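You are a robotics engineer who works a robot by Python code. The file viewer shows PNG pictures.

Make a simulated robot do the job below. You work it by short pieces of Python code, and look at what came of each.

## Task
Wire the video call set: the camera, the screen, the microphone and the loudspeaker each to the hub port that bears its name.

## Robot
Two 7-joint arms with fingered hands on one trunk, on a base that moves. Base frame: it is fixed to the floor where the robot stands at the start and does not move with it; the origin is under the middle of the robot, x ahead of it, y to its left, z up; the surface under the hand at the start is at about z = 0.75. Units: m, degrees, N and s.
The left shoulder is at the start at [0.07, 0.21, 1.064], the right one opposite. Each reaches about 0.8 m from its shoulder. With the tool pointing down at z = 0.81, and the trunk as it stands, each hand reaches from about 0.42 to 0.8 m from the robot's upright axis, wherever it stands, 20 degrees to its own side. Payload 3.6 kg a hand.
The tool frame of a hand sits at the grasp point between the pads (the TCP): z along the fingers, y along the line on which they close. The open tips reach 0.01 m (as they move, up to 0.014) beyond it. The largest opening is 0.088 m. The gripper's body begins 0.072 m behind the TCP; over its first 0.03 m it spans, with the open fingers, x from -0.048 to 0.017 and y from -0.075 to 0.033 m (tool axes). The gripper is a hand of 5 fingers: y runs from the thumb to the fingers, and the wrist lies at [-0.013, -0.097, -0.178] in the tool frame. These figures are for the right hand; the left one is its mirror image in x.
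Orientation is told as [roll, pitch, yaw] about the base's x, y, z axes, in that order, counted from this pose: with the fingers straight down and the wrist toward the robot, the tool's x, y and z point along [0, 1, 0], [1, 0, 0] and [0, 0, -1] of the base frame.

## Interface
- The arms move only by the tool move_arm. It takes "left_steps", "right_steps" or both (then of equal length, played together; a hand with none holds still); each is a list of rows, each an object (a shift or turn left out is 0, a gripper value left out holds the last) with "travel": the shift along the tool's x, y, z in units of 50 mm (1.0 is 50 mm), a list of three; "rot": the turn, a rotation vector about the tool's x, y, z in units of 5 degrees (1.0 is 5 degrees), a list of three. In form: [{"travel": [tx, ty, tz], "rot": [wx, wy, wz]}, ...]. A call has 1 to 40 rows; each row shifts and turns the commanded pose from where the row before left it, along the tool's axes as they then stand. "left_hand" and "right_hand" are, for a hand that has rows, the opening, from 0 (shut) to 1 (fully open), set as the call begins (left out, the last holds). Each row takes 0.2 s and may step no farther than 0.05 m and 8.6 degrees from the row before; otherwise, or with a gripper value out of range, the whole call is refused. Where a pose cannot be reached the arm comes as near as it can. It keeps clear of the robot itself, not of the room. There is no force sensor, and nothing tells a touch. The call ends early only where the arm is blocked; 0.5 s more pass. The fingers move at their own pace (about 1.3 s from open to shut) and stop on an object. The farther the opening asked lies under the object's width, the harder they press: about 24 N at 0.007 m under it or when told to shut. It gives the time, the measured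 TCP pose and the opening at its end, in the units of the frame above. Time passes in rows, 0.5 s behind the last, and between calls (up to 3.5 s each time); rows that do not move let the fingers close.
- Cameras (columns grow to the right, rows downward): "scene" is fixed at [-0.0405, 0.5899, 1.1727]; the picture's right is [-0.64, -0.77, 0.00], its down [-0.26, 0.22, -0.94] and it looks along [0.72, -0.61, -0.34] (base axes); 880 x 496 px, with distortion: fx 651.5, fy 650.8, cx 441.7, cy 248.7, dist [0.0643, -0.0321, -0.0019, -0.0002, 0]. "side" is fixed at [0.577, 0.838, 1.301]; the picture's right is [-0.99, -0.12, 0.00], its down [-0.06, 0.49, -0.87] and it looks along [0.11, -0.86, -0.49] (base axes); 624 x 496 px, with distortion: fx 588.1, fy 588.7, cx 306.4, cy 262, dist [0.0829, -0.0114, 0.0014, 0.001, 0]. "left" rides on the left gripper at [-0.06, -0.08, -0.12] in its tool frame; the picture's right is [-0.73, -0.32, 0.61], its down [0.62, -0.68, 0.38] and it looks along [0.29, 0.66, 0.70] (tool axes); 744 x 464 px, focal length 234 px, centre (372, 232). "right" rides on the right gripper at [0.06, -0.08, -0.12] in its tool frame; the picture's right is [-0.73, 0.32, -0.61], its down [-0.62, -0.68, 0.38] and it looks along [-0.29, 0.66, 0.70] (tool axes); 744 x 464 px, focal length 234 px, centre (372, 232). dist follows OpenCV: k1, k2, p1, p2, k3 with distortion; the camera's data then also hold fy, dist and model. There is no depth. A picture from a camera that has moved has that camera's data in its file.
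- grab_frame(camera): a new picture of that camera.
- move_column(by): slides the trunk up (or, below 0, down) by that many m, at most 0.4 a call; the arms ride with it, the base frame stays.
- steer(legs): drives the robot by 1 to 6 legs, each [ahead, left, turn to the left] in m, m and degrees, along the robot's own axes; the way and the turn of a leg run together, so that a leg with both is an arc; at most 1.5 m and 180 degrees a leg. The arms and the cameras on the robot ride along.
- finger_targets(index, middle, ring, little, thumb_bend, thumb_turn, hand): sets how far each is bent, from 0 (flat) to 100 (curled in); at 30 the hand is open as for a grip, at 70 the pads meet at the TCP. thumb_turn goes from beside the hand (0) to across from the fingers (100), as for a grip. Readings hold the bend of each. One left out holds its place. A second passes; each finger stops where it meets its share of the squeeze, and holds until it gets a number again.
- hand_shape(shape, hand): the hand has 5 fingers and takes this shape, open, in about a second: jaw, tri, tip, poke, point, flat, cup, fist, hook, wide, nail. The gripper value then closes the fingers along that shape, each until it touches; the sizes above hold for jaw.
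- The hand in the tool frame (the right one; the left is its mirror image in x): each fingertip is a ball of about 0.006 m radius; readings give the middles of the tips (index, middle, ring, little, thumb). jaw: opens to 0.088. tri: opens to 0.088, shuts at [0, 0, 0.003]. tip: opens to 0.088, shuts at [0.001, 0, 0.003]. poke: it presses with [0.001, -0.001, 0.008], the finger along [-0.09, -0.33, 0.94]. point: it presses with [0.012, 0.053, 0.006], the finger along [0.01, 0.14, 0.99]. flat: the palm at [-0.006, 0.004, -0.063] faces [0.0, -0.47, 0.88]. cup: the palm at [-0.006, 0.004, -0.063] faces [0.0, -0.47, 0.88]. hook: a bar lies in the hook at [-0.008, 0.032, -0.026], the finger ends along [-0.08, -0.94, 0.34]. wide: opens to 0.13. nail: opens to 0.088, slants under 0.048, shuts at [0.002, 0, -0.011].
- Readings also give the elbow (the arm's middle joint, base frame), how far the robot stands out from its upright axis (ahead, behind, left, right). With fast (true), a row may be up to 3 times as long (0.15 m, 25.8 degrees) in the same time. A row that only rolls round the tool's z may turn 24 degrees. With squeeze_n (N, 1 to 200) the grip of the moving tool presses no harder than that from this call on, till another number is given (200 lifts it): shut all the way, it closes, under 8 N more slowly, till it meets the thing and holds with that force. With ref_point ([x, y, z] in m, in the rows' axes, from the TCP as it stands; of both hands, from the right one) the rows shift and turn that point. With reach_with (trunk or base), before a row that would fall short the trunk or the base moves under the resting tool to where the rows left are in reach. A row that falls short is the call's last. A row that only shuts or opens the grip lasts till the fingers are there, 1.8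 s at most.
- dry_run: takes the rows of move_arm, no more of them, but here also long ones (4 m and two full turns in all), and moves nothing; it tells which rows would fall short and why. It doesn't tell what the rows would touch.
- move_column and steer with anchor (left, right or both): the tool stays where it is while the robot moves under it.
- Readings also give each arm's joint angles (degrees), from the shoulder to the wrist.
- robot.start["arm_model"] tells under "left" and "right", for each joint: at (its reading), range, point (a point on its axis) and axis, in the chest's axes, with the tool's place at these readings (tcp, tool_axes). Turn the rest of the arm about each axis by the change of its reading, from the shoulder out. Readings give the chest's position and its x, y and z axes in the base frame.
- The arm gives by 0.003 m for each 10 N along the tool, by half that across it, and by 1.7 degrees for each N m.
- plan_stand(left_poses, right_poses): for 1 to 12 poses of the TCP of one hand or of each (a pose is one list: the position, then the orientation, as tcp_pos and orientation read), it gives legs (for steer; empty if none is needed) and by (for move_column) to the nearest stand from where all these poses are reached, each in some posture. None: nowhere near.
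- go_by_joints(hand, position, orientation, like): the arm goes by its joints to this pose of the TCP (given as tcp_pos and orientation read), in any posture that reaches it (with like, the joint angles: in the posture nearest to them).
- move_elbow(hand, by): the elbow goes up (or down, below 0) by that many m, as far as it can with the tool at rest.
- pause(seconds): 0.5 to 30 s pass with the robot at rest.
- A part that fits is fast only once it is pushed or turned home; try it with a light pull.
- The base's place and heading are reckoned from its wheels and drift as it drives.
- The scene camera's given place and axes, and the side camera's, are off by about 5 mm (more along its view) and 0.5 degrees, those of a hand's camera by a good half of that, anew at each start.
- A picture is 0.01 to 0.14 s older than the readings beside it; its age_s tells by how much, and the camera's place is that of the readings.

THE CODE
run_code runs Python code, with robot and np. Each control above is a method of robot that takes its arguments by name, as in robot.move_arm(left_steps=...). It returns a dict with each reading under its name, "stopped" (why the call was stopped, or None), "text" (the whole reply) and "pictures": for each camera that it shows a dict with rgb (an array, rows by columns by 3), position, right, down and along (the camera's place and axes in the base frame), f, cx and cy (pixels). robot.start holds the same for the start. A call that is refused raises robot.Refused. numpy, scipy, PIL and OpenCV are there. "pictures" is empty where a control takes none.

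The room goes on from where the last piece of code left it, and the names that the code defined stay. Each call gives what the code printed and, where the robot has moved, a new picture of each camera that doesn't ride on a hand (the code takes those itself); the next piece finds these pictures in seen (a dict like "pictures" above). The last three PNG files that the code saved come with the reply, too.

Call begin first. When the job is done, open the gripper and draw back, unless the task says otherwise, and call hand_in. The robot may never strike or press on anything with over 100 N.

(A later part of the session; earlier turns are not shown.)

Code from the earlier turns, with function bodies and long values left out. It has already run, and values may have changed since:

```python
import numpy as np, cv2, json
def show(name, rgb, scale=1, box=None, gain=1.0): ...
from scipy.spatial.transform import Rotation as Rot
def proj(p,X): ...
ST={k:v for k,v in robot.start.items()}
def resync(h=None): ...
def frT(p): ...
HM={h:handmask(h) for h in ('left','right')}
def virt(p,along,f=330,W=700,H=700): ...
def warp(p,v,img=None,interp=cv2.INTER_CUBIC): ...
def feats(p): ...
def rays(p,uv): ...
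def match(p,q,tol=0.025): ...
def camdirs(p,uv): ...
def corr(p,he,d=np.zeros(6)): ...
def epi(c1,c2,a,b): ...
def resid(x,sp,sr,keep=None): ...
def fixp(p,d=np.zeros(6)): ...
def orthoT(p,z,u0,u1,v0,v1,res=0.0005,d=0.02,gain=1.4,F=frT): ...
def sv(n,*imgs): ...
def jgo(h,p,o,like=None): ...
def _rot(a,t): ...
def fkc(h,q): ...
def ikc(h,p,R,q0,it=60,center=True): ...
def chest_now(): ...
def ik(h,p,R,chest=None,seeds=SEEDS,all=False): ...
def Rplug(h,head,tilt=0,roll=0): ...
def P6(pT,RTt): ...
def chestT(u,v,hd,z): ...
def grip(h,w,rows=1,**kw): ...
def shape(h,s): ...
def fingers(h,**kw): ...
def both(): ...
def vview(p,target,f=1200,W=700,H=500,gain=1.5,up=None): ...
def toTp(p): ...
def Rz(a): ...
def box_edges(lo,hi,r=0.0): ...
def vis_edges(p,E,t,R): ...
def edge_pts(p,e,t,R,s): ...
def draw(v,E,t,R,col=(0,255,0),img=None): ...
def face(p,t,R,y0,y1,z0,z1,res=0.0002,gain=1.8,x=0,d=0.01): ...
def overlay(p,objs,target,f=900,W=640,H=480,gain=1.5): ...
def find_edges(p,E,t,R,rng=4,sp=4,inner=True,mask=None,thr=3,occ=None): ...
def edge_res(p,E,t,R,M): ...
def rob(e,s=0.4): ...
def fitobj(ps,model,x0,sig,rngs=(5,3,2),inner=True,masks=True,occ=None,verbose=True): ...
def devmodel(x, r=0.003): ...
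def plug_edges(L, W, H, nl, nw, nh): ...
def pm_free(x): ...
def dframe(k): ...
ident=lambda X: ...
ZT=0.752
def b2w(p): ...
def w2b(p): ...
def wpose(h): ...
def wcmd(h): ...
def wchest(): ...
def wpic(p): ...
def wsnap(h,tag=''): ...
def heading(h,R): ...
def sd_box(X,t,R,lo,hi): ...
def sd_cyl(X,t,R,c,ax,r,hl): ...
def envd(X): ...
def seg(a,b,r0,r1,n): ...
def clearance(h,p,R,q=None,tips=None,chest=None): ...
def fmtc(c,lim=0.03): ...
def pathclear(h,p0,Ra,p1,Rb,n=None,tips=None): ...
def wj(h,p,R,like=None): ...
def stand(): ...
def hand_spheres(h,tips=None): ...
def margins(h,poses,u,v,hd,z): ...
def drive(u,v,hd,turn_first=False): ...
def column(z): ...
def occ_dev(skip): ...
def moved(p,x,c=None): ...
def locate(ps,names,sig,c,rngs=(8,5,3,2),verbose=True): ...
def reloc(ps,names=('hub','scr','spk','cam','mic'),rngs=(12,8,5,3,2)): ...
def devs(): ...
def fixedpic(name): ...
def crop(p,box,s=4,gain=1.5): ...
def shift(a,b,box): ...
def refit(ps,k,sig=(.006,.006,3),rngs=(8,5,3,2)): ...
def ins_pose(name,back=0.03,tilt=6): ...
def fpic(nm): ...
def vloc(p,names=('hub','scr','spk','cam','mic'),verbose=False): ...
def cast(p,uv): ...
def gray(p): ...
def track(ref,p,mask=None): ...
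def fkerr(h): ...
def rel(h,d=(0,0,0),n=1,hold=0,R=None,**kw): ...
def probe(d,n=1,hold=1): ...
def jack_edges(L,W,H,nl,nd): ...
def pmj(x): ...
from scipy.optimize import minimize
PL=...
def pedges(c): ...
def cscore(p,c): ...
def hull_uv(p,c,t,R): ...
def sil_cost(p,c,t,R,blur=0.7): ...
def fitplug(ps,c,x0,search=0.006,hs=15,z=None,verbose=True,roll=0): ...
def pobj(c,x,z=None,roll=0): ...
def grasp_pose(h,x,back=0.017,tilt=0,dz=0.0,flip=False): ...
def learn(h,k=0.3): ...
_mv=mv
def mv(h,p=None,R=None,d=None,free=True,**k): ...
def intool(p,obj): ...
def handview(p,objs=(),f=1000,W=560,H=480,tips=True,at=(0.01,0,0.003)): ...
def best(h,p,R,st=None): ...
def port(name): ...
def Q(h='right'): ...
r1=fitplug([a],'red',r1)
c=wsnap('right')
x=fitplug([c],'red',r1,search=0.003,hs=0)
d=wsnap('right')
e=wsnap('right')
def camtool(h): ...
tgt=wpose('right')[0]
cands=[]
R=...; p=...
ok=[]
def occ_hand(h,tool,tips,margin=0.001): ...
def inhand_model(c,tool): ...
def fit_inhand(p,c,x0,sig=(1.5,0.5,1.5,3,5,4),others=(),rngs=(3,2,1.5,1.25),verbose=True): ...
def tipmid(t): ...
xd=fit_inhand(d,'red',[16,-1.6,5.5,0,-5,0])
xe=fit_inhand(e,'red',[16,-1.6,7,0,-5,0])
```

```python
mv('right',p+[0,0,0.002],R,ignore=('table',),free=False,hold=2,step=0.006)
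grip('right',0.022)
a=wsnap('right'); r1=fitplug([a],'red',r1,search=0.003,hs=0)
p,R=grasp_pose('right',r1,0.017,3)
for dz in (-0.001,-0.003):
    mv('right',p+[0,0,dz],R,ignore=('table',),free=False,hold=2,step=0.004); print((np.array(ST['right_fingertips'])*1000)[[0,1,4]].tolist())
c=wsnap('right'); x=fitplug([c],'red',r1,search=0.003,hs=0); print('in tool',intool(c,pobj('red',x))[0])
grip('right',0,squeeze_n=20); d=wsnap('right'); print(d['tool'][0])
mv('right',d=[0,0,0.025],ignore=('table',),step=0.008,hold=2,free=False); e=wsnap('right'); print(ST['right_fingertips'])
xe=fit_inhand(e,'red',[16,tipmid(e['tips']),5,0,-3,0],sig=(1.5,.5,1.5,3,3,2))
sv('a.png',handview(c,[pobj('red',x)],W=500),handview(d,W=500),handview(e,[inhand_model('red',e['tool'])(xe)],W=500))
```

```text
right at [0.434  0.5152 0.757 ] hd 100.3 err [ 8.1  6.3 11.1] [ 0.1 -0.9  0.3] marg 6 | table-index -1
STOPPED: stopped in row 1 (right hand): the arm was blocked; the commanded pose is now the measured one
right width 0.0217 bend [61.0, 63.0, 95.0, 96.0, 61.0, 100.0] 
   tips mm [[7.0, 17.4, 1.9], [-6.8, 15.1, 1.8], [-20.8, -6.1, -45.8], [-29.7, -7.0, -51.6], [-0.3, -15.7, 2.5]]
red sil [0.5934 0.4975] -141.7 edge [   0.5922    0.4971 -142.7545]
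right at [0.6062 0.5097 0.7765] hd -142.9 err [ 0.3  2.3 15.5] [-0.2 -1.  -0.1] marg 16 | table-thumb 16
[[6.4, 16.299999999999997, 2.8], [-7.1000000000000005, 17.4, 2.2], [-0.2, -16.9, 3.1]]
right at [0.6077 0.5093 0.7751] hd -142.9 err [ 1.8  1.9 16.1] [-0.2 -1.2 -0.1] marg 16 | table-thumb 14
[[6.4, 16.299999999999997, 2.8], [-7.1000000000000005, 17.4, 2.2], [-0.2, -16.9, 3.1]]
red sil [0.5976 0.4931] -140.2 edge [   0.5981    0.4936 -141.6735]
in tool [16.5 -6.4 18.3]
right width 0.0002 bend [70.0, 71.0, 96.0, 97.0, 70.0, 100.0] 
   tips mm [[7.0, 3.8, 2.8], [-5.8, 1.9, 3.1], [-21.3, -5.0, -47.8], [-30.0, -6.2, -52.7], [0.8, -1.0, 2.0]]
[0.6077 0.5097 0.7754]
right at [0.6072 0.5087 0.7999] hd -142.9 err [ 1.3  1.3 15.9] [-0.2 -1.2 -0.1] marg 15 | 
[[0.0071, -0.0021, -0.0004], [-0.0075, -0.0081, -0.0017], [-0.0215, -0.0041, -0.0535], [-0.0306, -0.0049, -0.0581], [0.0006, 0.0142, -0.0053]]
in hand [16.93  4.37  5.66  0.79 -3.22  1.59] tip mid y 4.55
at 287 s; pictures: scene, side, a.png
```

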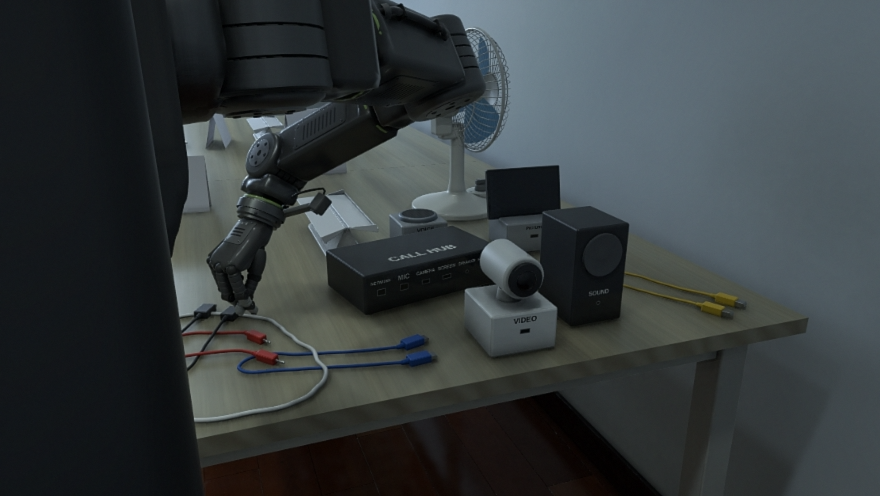

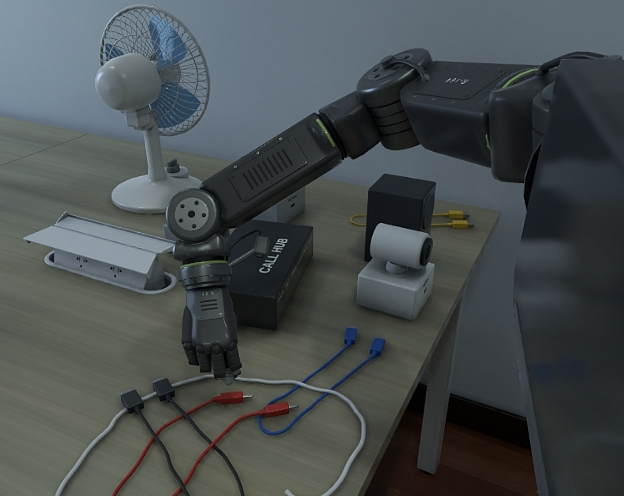

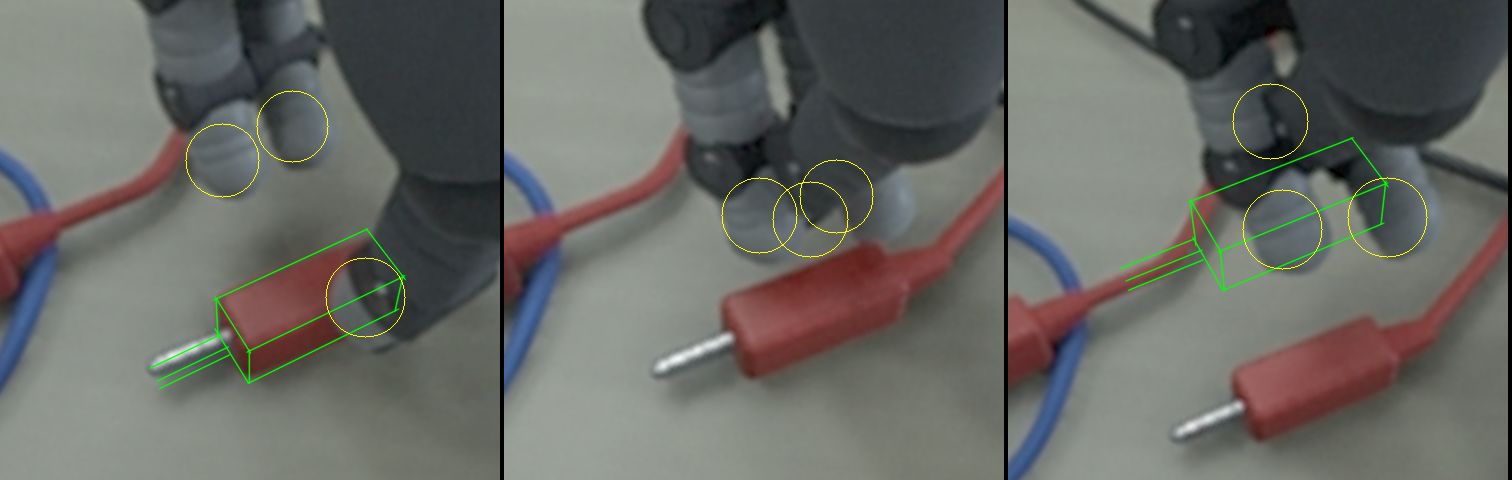

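```python
def upd(res):
    for k,v in res.items():
        if k!='pictures': ST[k]=v
    if res.get('stopped'):
        print('STOPPED:',res['stopped']); resync(); raise RuntimeError('stopped')
    return res
def mv(h,p=None,R=None,d=None,free=True,maxrot=120,**k):
    p0,Ra=wcmd(h); p1=(p0 if p is None else np.array(p,float))+(0 if d is None else np.array(d)); Rb=Ra if R is None else R
    low=(np.array(ST[h+'_fingertips'])@Rb.T+p1)[:,2].min()-0.006-ZT
    assert low>-0.0055, 'fingertips would go %.1f mm into the table'%(-low*1000)
    assert np.degrees(Rot.from_matrix(Ra.T@Rb).magnitude())<maxrot,'turn too large'
    if k.get('ignore'): assert np.linalg.norm(p1-p0)<0.13 and np.degrees(Rot.from_matrix(Ra.T@Rb).magnitude())<45,'long move with a check off'
    r=_mv(h,p1,Rb,None,**k)
    if free: learn(h)
    if Q(h)[1]>80: print('  WARNING j2',Q(h))
    return r
resync()
shape('right','tri'); grip('right',0.024)
mv('right',d=[0,0,0.03])
mv('right',[0.62,0.48,0.88],Rplug('right',160,5),hold=2); a=wsnap('right')
sv('a.png',orthoT(a,0.757,0.40,0.78,0.25,0.75,res=0.0006,d=0.05,F=ident),orthoT(fpic('side'),0.757,0.40,0.78,0.25,0.75,res=0.0006,d=0.05,F=ident))
```

```text
right width 0.0239 bend [62.0, 61.0, 95.0, 97.0, 60.0, 100.0] 
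   tips mm [[7.0, 16.1, 2.5], [-8.2, 16.6, 3.3], [-21.3, -6.5, -46.7], [-29.3, -7.3, -52.7], [-0.2, -14.9, 1.5]]
right at [0.6082 0.5083 0.8292] hd -142.9 err [ 1.  -0.4 -0.7] [-0.1  0.1 -0. ] marg 12 | 
right at [0.621  0.481  0.8784] hd 160.2 err [ 1.   1.  -1.6] [0.1 0.2 0.2] marg 36 | 
  WARNING j2 [  82.5   83.3 -102.6  108.2  113.8  -44.   -45.3]
at 294 s; pictures: scene, side, a.png
```

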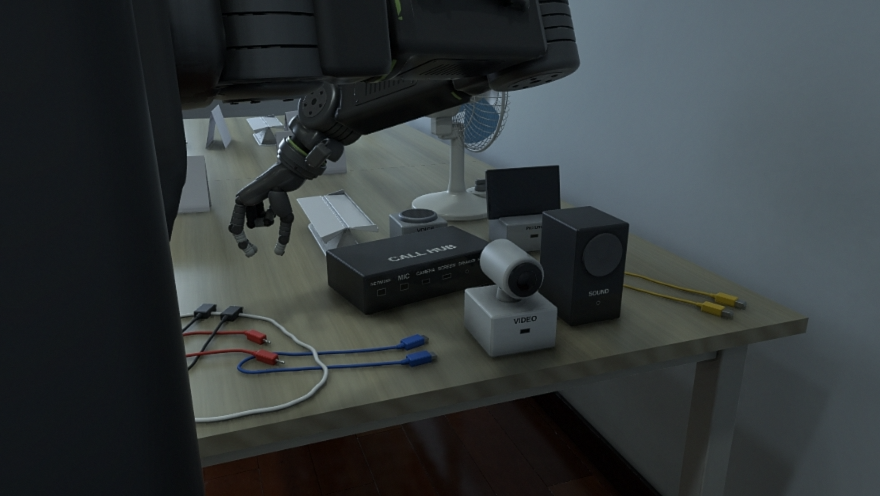

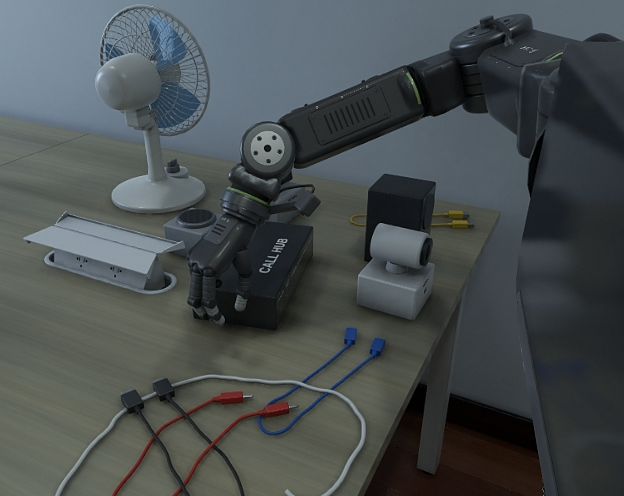

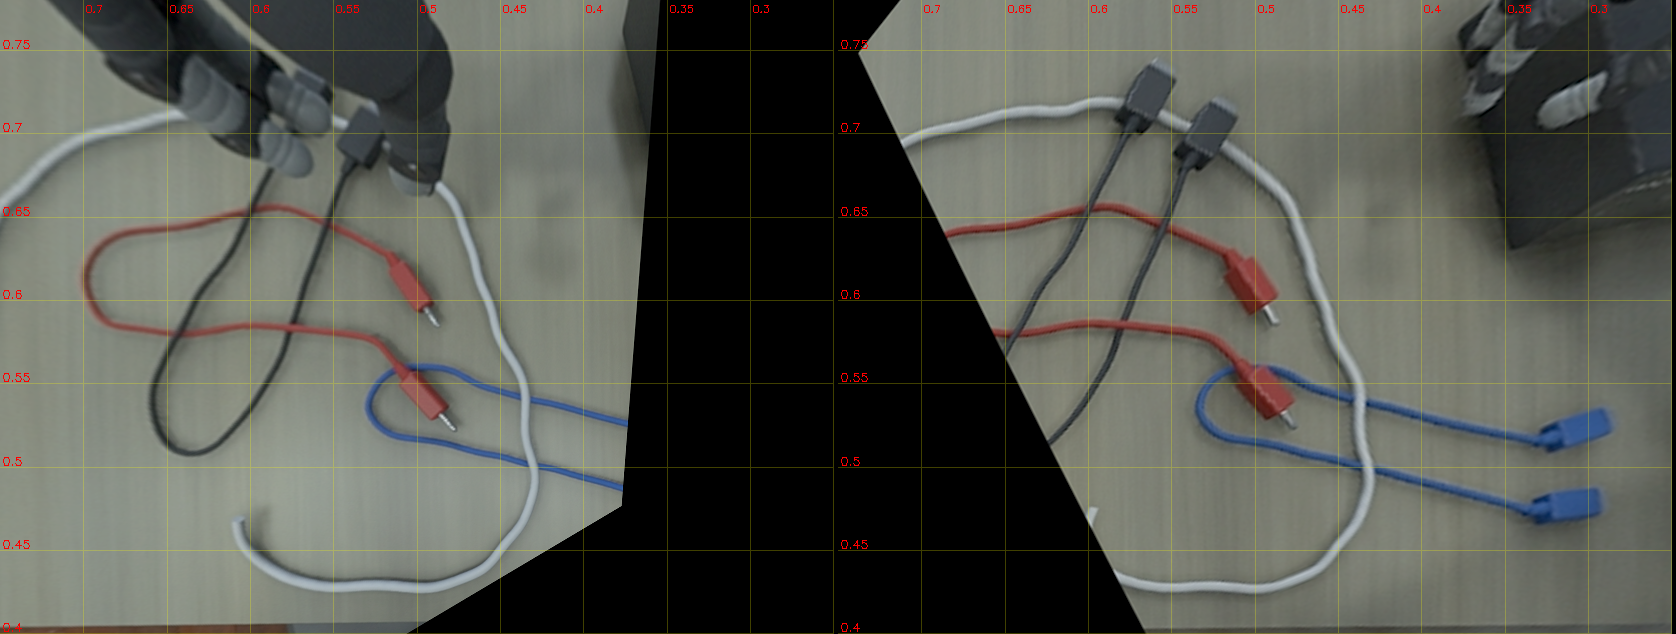

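```python
def hover(h,c,x,back=0.017,tilt=3,flip=False,zs=(0.045,0.014),lat=0.0,roll=0):
    for z in zs:
        gp,gR=grasp_pose(h,x,back,tilt,flip=flip)
        mv(h,gp+[0,0,z]+gR[:,1]*lat,gR,hold=2); pic=wsnap(h); x=fitplug([pic],c,x,search=0.003,hs=0 if z<0.03 else 15,roll=roll)
    return x,pic
r1=fitplug([a],'red',[0.531,0.485,-138])
grip('right',0.020)
r1,b=hover('right','red',r1)
print(Q())
sv('a.png',handview(b,[pobj('red',r1)],f=800),orthoT(b,0.754,0.50,0.60,0.44,0.54,res=0.0002,d=0.01,F=ident))
```

```text
red sil [0.5323 0.4861] -139.1 edge [   0.5319    0.4864 -138.1476]
right width 0.0212 bend [61.0, 61.0, 95.0, 96.0, 61.0, 100.0] 
   tips mm [[6.9, 16.3, 3.1], [-8.1, 15.6, 2.8], [-21.3, -5.6, -45.8], [-30.9, -6.8, -51.5], [-0.2, -16.9, 2.9]]
right at [0.5438 0.4982 0.8078] hd -138.3 err [-0.8  0.3  0.8] [ 0.2  0.3 -0.2] marg 16 | 
red sil [0.5314 0.4857] -140.3 edge [   0.5315    0.4859 -138.5678]
right at [0.5428 0.4979 0.7781] hd -138.1 err [-1.6  0.7  2.1] [0.  0.1 0.4] marg 20 | table-middle 17
red sil [0.5367 0.4845] -111.2 edge [   0.5368    0.4844 -111.3906]
[  67.7   66.2 -104.4   96.7  118.2  -61.5 -103. ]
at 299 s; pictures: scene, side, a.png
```

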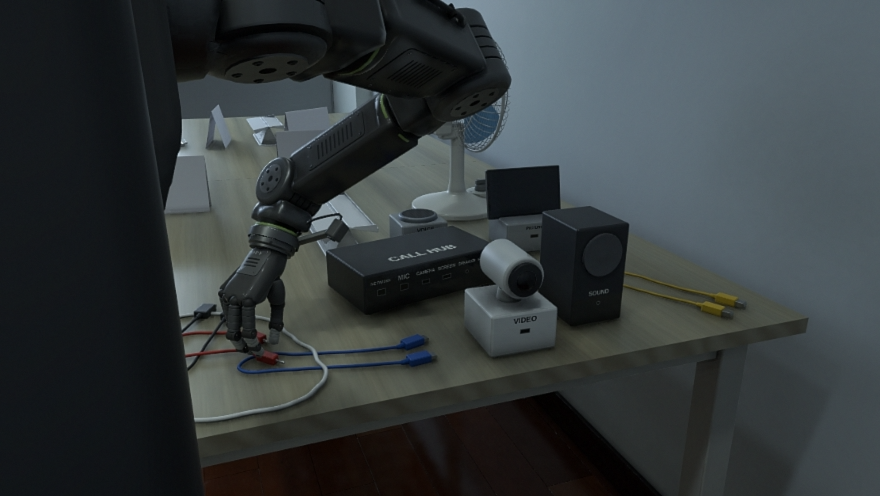

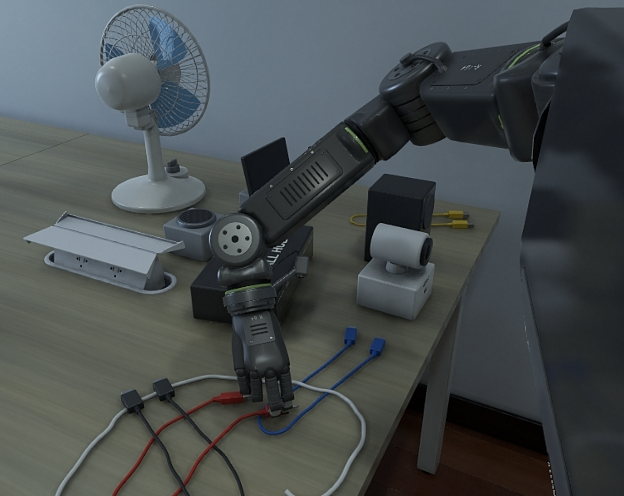

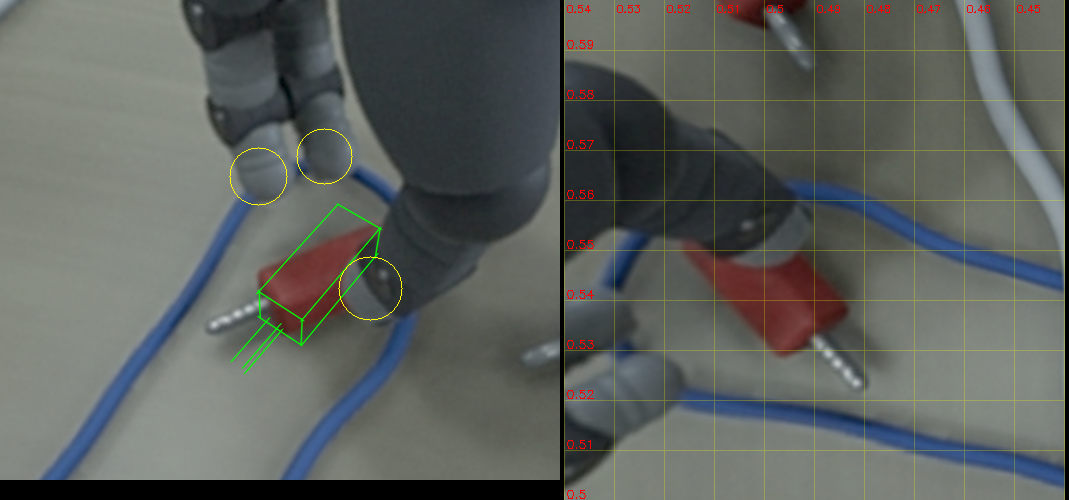

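```python
def hand_px(p,margin=0.0015):
    if 'hm' not in p:
        m=np.zeros(p['rgb'].shape[:2],np.uint8)
        if p.get('tool') is not None:
            S,Nn=hand_spheres(p['cam'],p['tips']);C=S[:,:3]@p['tool'][1].T+p['tool'][0]
            for X,r,n in zip(C,S[:,3],Nn):
                if n in('hcam','flange'): continue
                dep=(X-p['position'])@p['along']
                if dep>0.03: uv=proj(p,X);cv2.circle(m,(int(round(uv[0])),int(round(uv[1]))),int(round(p['f']*(r+margin)/dep)),1,-1)
        p['hm']=m>0
    return p['hm']
_cscore=cscore
def cscore(p,c):
    k='cso'+c
    if k not in p:
        S=_cscore(p,c).copy();m=hand_px(p); S[m]=0.5 if c=='black' else np.maximum(S[m],0.5); p[k]=S
    return p[k]
def fitplug(ps,c,x0,search=0.006,hs=15,z=None,verbose=True,roll=0):
    d=PL[c];z=ZT+(d['H'] if roll%180==0 else d['W'])/2 if z is None else z;x0=np.array(x0,float);Rr=Rot.from_euler('x',roll,degrees=True).as_matrix()
    def tr(y):
        R=Rz(x0[2]+y[2]);mid=np.array([x0[0],x0[1],z])-Rz(x0[2])@[d['L']/2,0,0]+[y[0]*1e-3,y[1]*1e-3,0];return mid+R@[d['L']/2,0,0],R@Rr
    f=lambda y:sum(sil_cost(p,c,*tr(y)) for p in ps)+0.05*(y[0]**2+y[1]**2)+0.02*y[2]**2
    g=np.arange(-search,search+1e-6,0.003)*1000
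    y=min(([a,b,h] for a in g for b in g for h in np.arange(-hs,hs+1,15)),key=f)
    y=minimize(f,y,method='Nelder-Mead',options=dict(initial_simplex=np.vstack([y,y+np.diag([1.5,1.5,4])]),xatol=0.03,fatol=0.05)).x
    t,R=tr(y);E=pedges(c);oc={id(p):occ_hand(p['cam'],p['tool'],p['tips']) for p in ps if p.get('tool') is not None}
    x=fitobj(ps,lambda x:(E,np.array([x[0],x[1],z]),Rz(x[2])@Rr),[t[0],t[1],x0[2]+y[2]],[.0007,.0007,2],rngs=(1.5,1.25),masks=False,verbose=False,occ=lambda p,X:id(p) in oc and oc[id(p)](p,X))
    if verbose: print(c,'sil',t[:2],round(x0[2]+y[2],1),'edge',x)
    return x
r1=fitplug([b],'red',[0.5315,0.4859,-138.6],search=0.003,hs=0)
def tipz(h): t,R=wpose(h); return ((np.array(ST[h+'_fingertips'])@R.T+t)[[0,1,4],2]-ZT)*1000
def descend(h,c,x,back=0.017,tilt=3,flip=False,dzs=(0.003,-0.0005,-0.0025),lat=0.0):
    gp,gR=grasp_pose(h,x,back,tilt,flip=flip)
    for dz in dzs:
        mv(h,gp+[0,0,dz]+gR[:,1]*lat,gR,ignore=('table',),free=dz>0.002,hold=2,step=0.005); print('   tip heights',tipz(h).round(1))
descend('right','red',r1)
c=wsnap('right'); x=fitplug([c],'red',r1,search=0.003,hs=0); print('in tool',intool(c,pobj('red',x))[0])
sv('a.png',handview(c,[pobj('red',x)],W=500))
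```

```text
red sil [0.5341 0.4873] -137.1 edge [   0.5337    0.4873 -137.4422]
right at [0.5457 0.4993 0.7655] hd -137.7 err [-0.7  0.4  0.5] [ 0.   0.1 -0.3] marg 20 | table-middle 4
   tip heights [10.8 10.3 10.6]
right at [0.5466 0.4989 0.763 ] hd -137.7 err [ 0.2 -0.1  1.5] [ 0.1 -0.1 -0.3] marg 20 | table-middle 2
   tip heights [8.3 7.8 8.1]
right at [0.547  0.5001 0.7624] hd -137.5 err [0.7 1.2 2.9] [ 0.1 -0.3 -0.1] marg 20 | table-middle 1
   tip heights [7.6 7.2 7.5]
red sil [0.5329 0.4862] -131.4 edge [   0.5327    0.4858 -130.6633]
in tool [20.  -0.8  5.8]
at 302 s; pictures: scene, side, a.png
```

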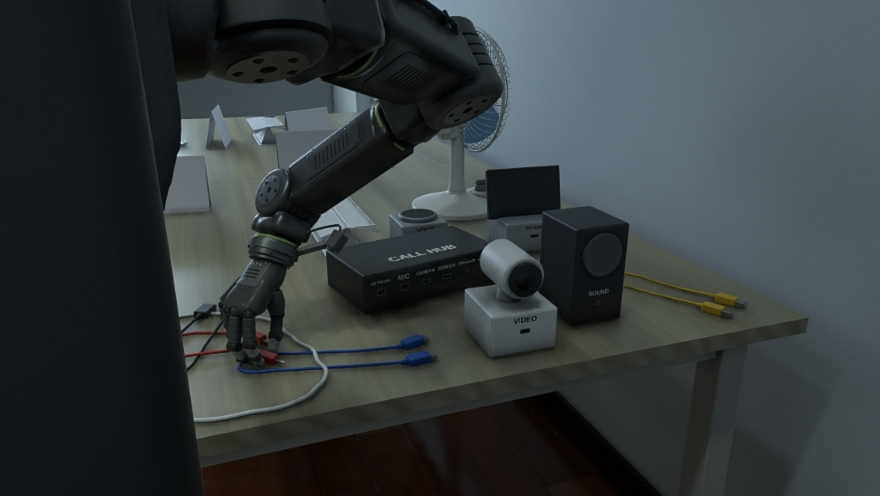

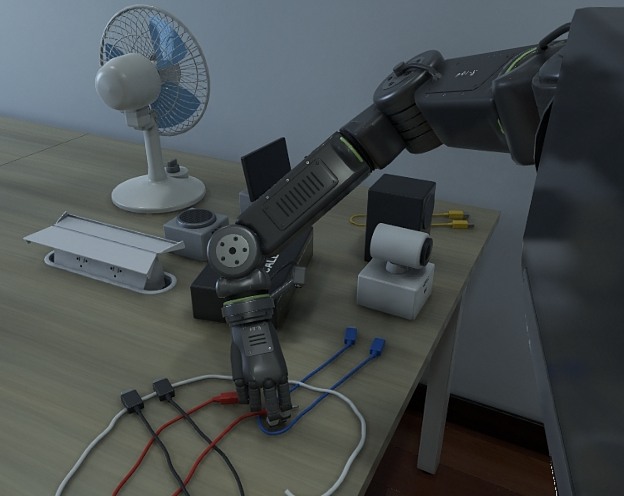

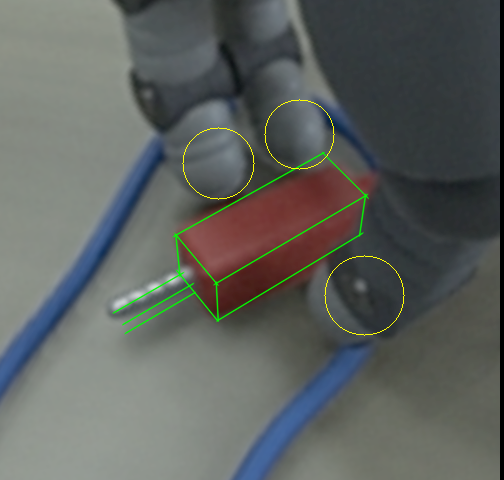

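```python
fw=Rz(-138)@[1,0,0]
mv('right',d=np.array([0,0,0.003])+fw*0.0025,ignore=('table',),free=False)
mv('right',d=[0,0,-0.004],ignore=('table',),free=False,hold=2); print(tipz('right'))
c=wsnap('right')
grip('right',0,squeeze_n=15); d=wsnap('right'); print(d['tool'][0],tipz('right'))
mv('right',d=[0,0,0.03],ignore=('table',),step=0.008,hold=2,free=False); e=wsnap('right'); print(ST['right_fingertips'])
upd(robot.pause(seconds=5)); f=wsnap('right'); print(ST['right_fingertips'])
sv('a.png',*[handview(q,W=380,tips=False) for q in (c,d,e,f)])
```

```text
right at [0.5448 0.4965 0.7625] hd -137.5 err [ 0.2 -0.8 -0. ] [ 0.2 -0.2 -0.1] marg 20 | table-middle 1
right at [0.545  0.4979 0.7623] hd -137.6 err [0.5 0.6 3.8] [ 0.  -0.5 -0.2] marg 21 | table-middle 1
[7.4309 7.0538 8.2629]
right width 0.0043 bend [70.0, 71.0, 98.0, 99.0, 60.0, 100.0] 
   tips mm [[9.4, 2.3, 4.5], [-10.7, 2.7, 3.2], [-20.9, -5.9, -51.0], [-29.8, -6.8, -55.6], [-2.0, -16.0, 1.9]]
[0.5449 0.4974 0.7619] [5.8279 6.1761 8.0476]
right at [0.5459 0.4975 0.7871] hd -137.4 err [ 1.4  0.2 -1.4] [ 0.3 -0.2  0. ] marg 19 | 
[[0.0008, 0.0059, 0.0042], [-0.0108, 0.0008, 0.0022], [-0.021, -0.0038, -0.055], [-0.0311, -0.0042, -0.0593], [0.0025, -0.0144, 0.0019]]
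[[0.0075, -0.0009, 0.003], [-0.0057, 0.0002, 0.0034], [-0.0212, -0.0026, -0.0557], [-0.0311, -0.0042, -0.0593], [-0.0048, -0.0122, 0.0023]]
at 311 s; pictures: scene, side, a.png
```

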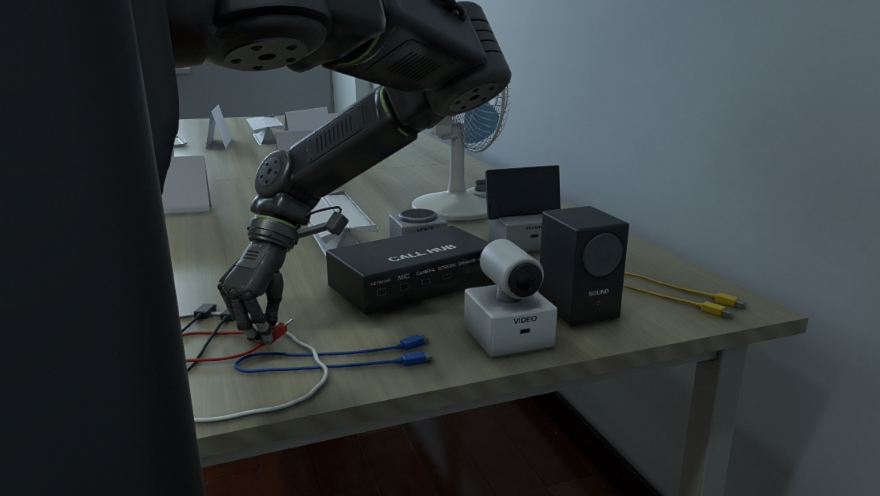

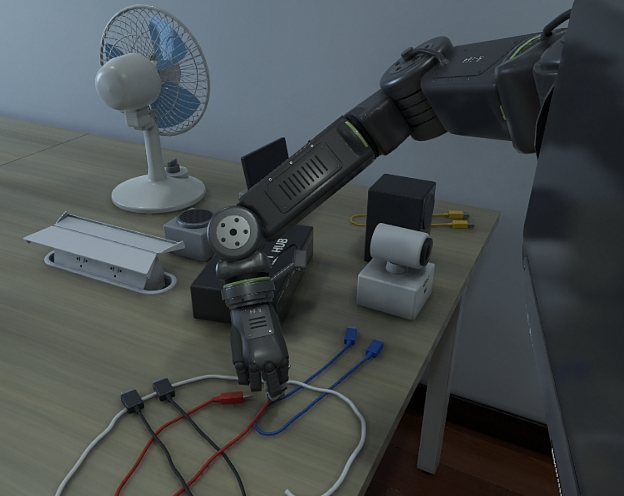

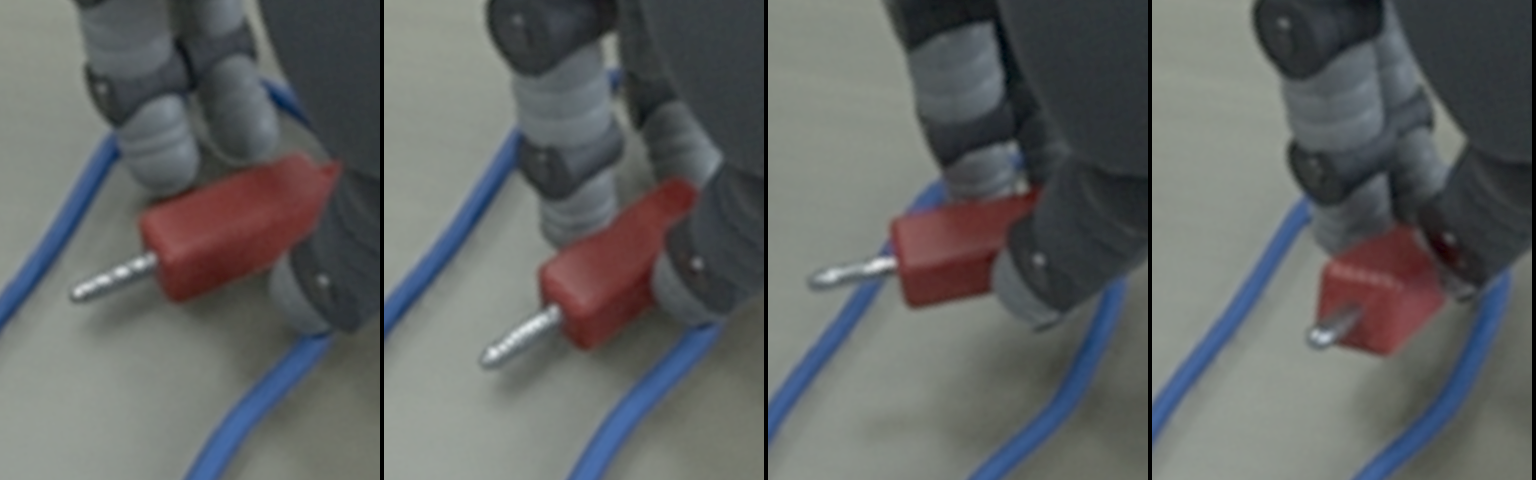

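```python
mv('right',[0.575,0.46,0.778],Rplug('right',190,3),step=0.012,free=False)
mv('right',[0.60,0.42,0.776],Rplug('right',150,3),step=0.012,free=False); a=wsnap('right')
mv('right',[0.60,0.42,0.767],step=0.005,free=False,ignore=('table',)); b=wsnap('right')
grip('right',0.022)
mv('right',d=[0,0,0.06],ignore=('table',),hold=2); c=wsnap('right')
sv('a.png',handview(a,W=400,tips=False),handview(b,W=400,tips=False),orthoT(c,0.757,0.48,0.70,0.34,0.60,res=0.0004,d=0.02,F=ident))
```

```text
right at [0.5769 0.4581 0.7763] hd -170.0 err [ 1.9 -1.9 -1.7] [ 0.3 -0.4 -0. ] marg 34 | table-middle 15
right at [0.5991 0.4189 0.7744] hd 150.2 err [-0.9 -1.1 -1.6] [0.1 0.  0.2] marg 33 | table-middle 13
  WARNING j2 [ 54.4  80.2 -99.5  95.7 130.6 -20.9 -70.3]
right at [0.5999 0.42   0.7669] hd 150.3 err [-0.1  0.  -0.1] [ 0.2 -0.1  0.3] marg 32 | table-middle 6
right width 0.028 bend [60.0, 60.0, 96.0, 96.0, 55.0, 100.0] 
   tips mm [[6.9, 16.9, 3.1], [-6.8, 17.3, 3.3], [-20.6, -5.9, -47.1], [-31.5, -7.5, -52.3], [-0.7, -22.5, 2.1]]
right at [0.6007 0.4191 0.8271] hd 150.2 err [ 0.7 -0.9  0.1] [ 0.2 -0.1  0.2] marg 42 | 
  WARNING j2 [ 58.4  85.4 -97.5 101.9 120.9 -25.1 -59.2]
at 320 s; pictures: scene, side, a.png
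```

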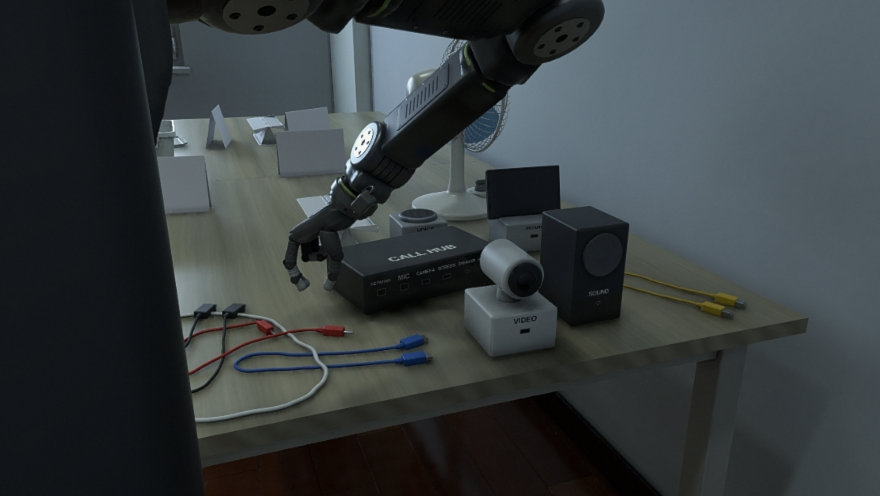

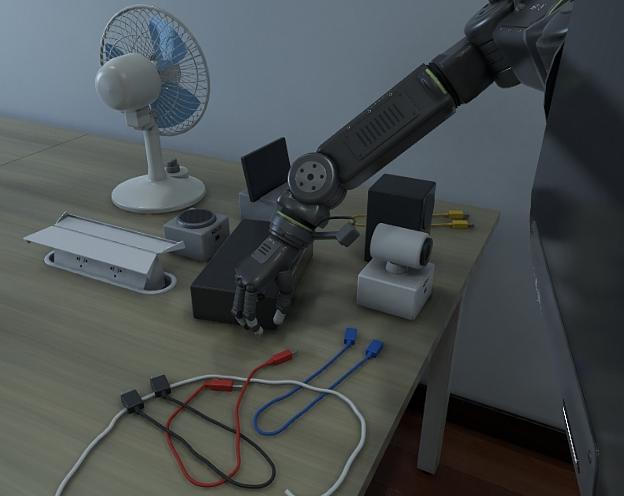

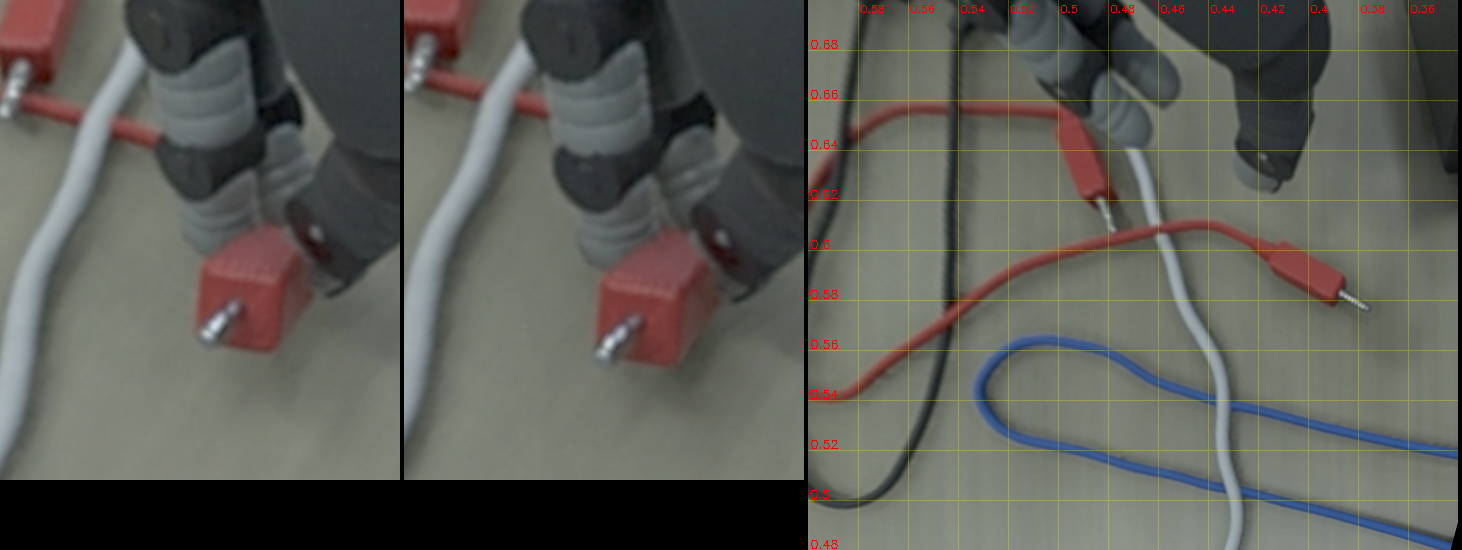

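```python
def elbow(h,by):
    upd(robot.move_elbow(hand=h,by=by)); print('elbow',Q(h))
elbow('right',-0.06)
r1=fitplug([c],'red',[0.583,0.387,-120])
shape('right','tri'); grip('right',0.022)
print(best('right',*grasp_pose('right',r1,0.0145,3)))
mv('right',[0.60,0.42,0.815],Rplug('right',200,3))
r1,b=hover('right','red',r1,back=0.015,zs=(0.045,))
descend('right','red',r1,back=0.015,dzs=(0.005,0.0012))
c=wsnap('right'); x=fitplug([c],'red',r1,search=0.003,hs=0); print('in tool',intool(c,pobj('red',x))[0])
sv('a.png',handview(b,[pobj('red',r1)],W=500),handview(c,[pobj('red',x)],W=500))
```

```text
elbow [-16.1  74.9 -10.8 102.1 100.5 -39.7 -48.7]
red sil [0.5835 0.3879] -119.6 edge [   0.5831    0.3873 -119.4181]
right width 0.0199 bend [60.0, 60.0, 95.0, 96.0, 61.0, 100.0] 
   tips mm [[7.5, 17.8, 4.5], [-6.2, 16.5, 4.0], [-20.7, -6.4, -46.5], [-31.5, -7.5, -52.3], [-0.1, -17.5, 3.0]]
7
right at [0.6011 0.4213 0.8139] hd -160.1 err [ 1.1  1.3 -1.1] [ 0.2 -0.2 -0.1] marg 4 | 
right at [0.5892 0.3981 0.8071] hd -119.3 err [-1.3 -2.4  0.1] [-0.   0.1  0.1] marg 0 | 
red sil [0.5839 0.3881] -119.5 edge [   0.5836    0.388  -119.2942]
right at [0.5906 0.4017 0.7671] hd -119.3 err [-0.4  0.5  0.1] [-0.   0.1 -0. ] marg 6 | table-middle 5
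   tip heights [11.  10.8 12.1]
right at [0.5914 0.4003 0.7631] hd -119.3 err [ 0.3 -0.9 -0.1] [-0.   0.1 -0. ] marg 6 | table-middle 1
   tip heights [7.  6.8 8.1]
red sil [0.5821 0.3887] -122.2 edge [   0.5827    0.388  -120.1425]
in tool [14.6  1.5  6.4]
at 334 s; pictures: scene, side, a.png
```

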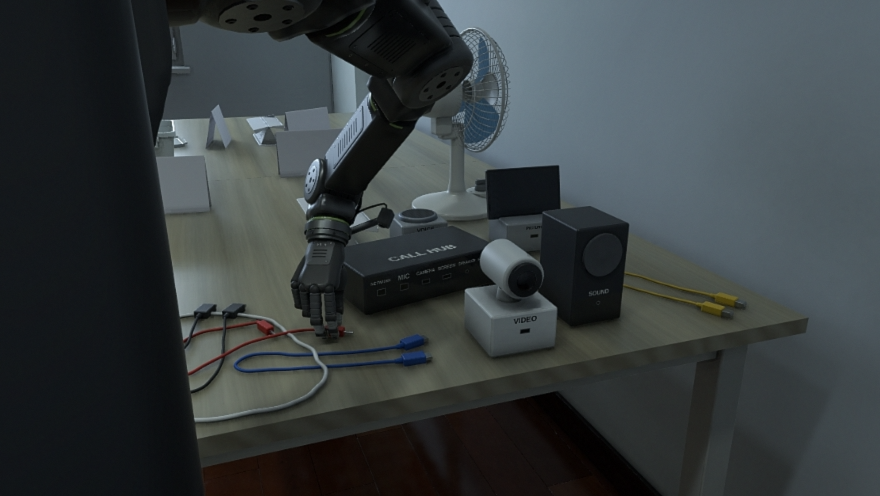

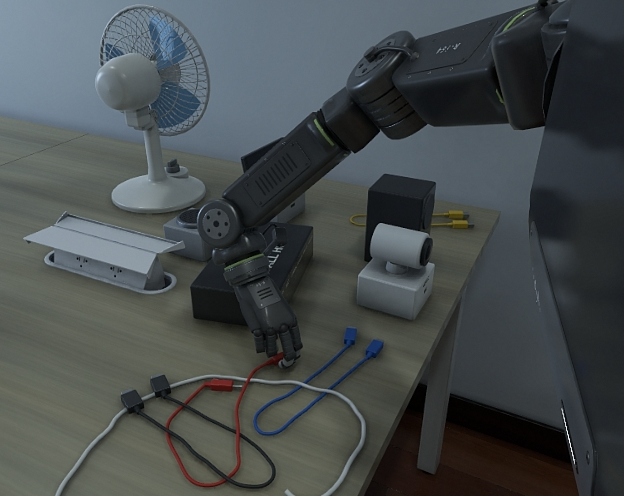

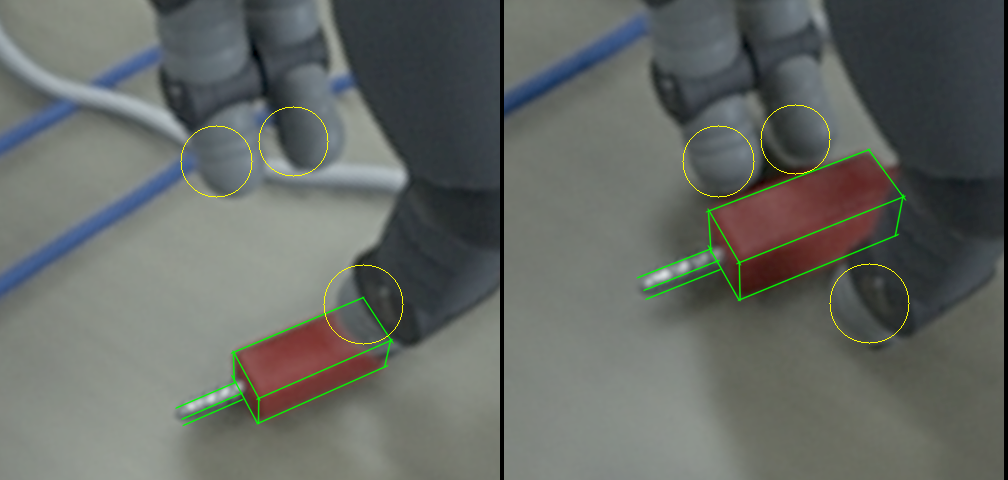

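```python
def tp(h='right'): return (np.array(ST[h+'_fingertips'])*1000)[[0,1,4]].round(1).tolist(),ST[h+'_gripper_width']
grip('right',0,squeeze_n=12); d=wsnap('right')
mv('right',d=[0,0,0.015],ignore=('table',),step=0.008,hold=2,free=False); e=wsnap('right'); print(tp())
upd(robot.pause(seconds=3)); f=wsnap('right'); print(tp())
upd(robot.pause(seconds=8)); g=wsnap('right'); print(tp())
sv('a.png',*[handview(q,W=380,tips=False) for q in (d,e,f,g)])
```

```text
right width 0.0062 bend [67.0, 67.0, 99.0, 100.0, 67.0, 100.0] 
   tips mm [[6.7, 9.3, 4.0], [-6.9, 10.6, 2.8], [-21.0, -5.2, -50.4], [-30.5, -6.1, -56.9], [-0.8, -10.0, 3.2]]
right at [0.5905 0.3999 0.7772] hd -119.3 err [-0.6 -1.3 -1. ] [-0.   0.1 -0. ] marg 5 | table-middle 16
([[6.9, 8.7, 2.7], [-6.1, 9.9, 3.2], [-0.8, -10.0, 3.2]], 0.0056)
([[6.9, 8.7, 2.7], [-6.1, 9.9, 3.2], [-0.8, -10.0, 3.2]], 0.0056)
([[6.9, 8.7, 2.7], [-8.4, 10.1, 3.4], [-0.8, -10.0, 3.2]], 0.0064)
at 347 s; pictures: scene, side, a.png
```

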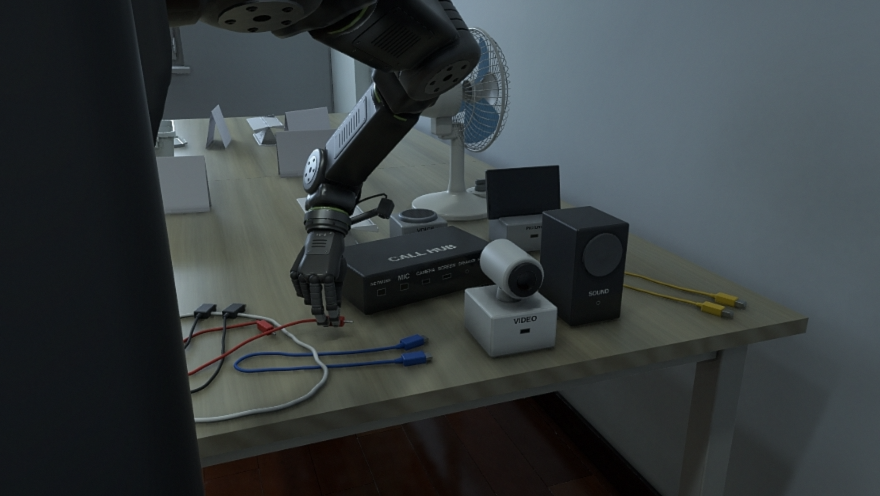

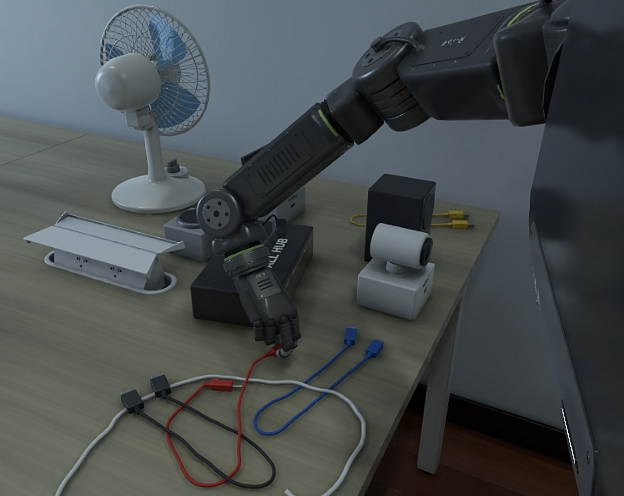

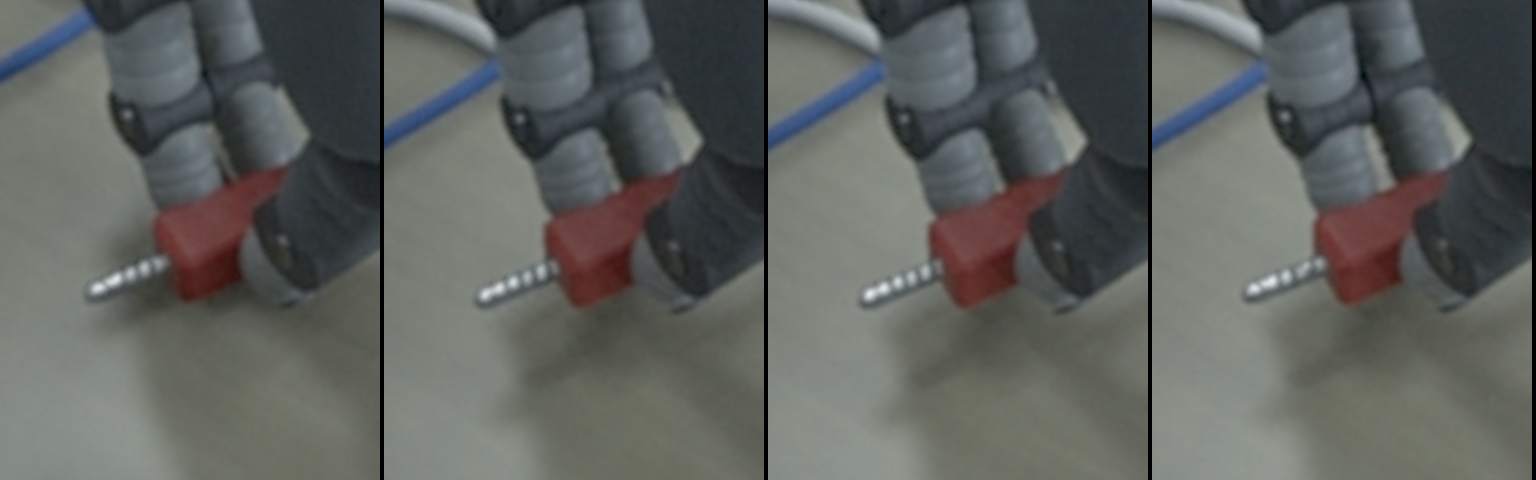

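```python
mv('right',[0.59,0.40,0.80],Rplug('right',200,3),step=0.015)
mv('right',[0.59,0.35,0.83],Rplug('right',130,3),step=0.015); print(Q())
mv('right',[0.61,0.27,0.83],Rplug('right',60,3),step=0.015); print(Q())
pt,hd=port('SPEAKER')
mv('right',pt-Rz(hd)@[0.045,0,0]+[0,0,0.045],Rplug('right',hd,3),step=0.015); print(Q())
mv('right',pt-Rz(hd)@[0.042,0,0]+[0,0,0.007],Rplug('right',hd,3),step=0.015,hold=2); print(Q(),tp())
a=wsnap('right'); a=vloc(a,verbose=True)
xe=fit_inhand(a,'red',[14.5,tipmid(a['tips']),7,0,-3,0],sig=(1.5,.5,1.5,3,3,2))
S1,S2_=fpic('scene'),fpic('side'); ob=inhand_model('red',a['tool'])(xe)
sv('a.png',handview(a,[ob]+devs(),W=500,tips=False),overlay(S1,[ob],pt,5000,500,480),overlay(S2_,[ob],pt,5000,500,480))
show('b.png',a['rgb'],2,gain=1.4)
```

```text
right at [0.5902 0.3992 0.8005] hd -160.0 err [ 0.2 -0.8  0.5] [ 0.   0.2 -0. ] marg 22 | 
right at [0.5914 0.3503 0.8293] hd 130.1 err [ 1.4  0.3 -0.7] [ 0.1 -0.4  0.1] marg 40 | 
  WARNING j2 [  62.    94.9 -105.2  103.9  122.4  -15.2  -49.9]
[  62.    94.9 -105.2  103.9  122.4  -15.2  -49.9]
right at [0.61   0.2694 0.8292] hd 60.3 err [ 0.  -0.6 -0.8] [-0.1  0.2  0.3] marg 24 | hub-index 20
  WARNING j2 [  78.8   94.6 -123.   109.3   20.8  -41.8  104.4]
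[  78.8   94.6 -123.   109.3   20.8  -41.8  104.4]
right at [0.6274 0.1583 0.8301] hd 13.3 err [-0.2  0.6  0.4] [-0.3  0.1  0. ] marg 23 | 
  WARNING j2 [  77.6   86.6 -118.9   88.7   44.6  -58.2  122.7]
[  77.6   86.6 -118.9   88.7   44.6  -58.2  122.7]
right at [0.6295 0.1596 0.7907] hd 13.4 err [-1.1  1.2 -1. ] [0.1 0.1 0.1] marg 26 | 
  WARNING j2 [  72.4   81.1 -120.7   82.6   44.9  -52.3  127.6]
[  72.4   81.1 -120.7   82.6   44.9  -52.3  127.6] ([[9.3, 8.8, 2.9], [-7.1, 8.6, 2.6], [1.2, -9.7, 3.3]], 0.0057)
locate mm [ 0.52 -0.96 -0.28] deg [-0.02  0.02  0.1 ] n 144 med 0.14
in hand [14.35 -0.02  4.62 -1.23 -3.17  1.96] tip mid y -0.5
at 362 s; pictures: scene, side, a.png, b.png
```

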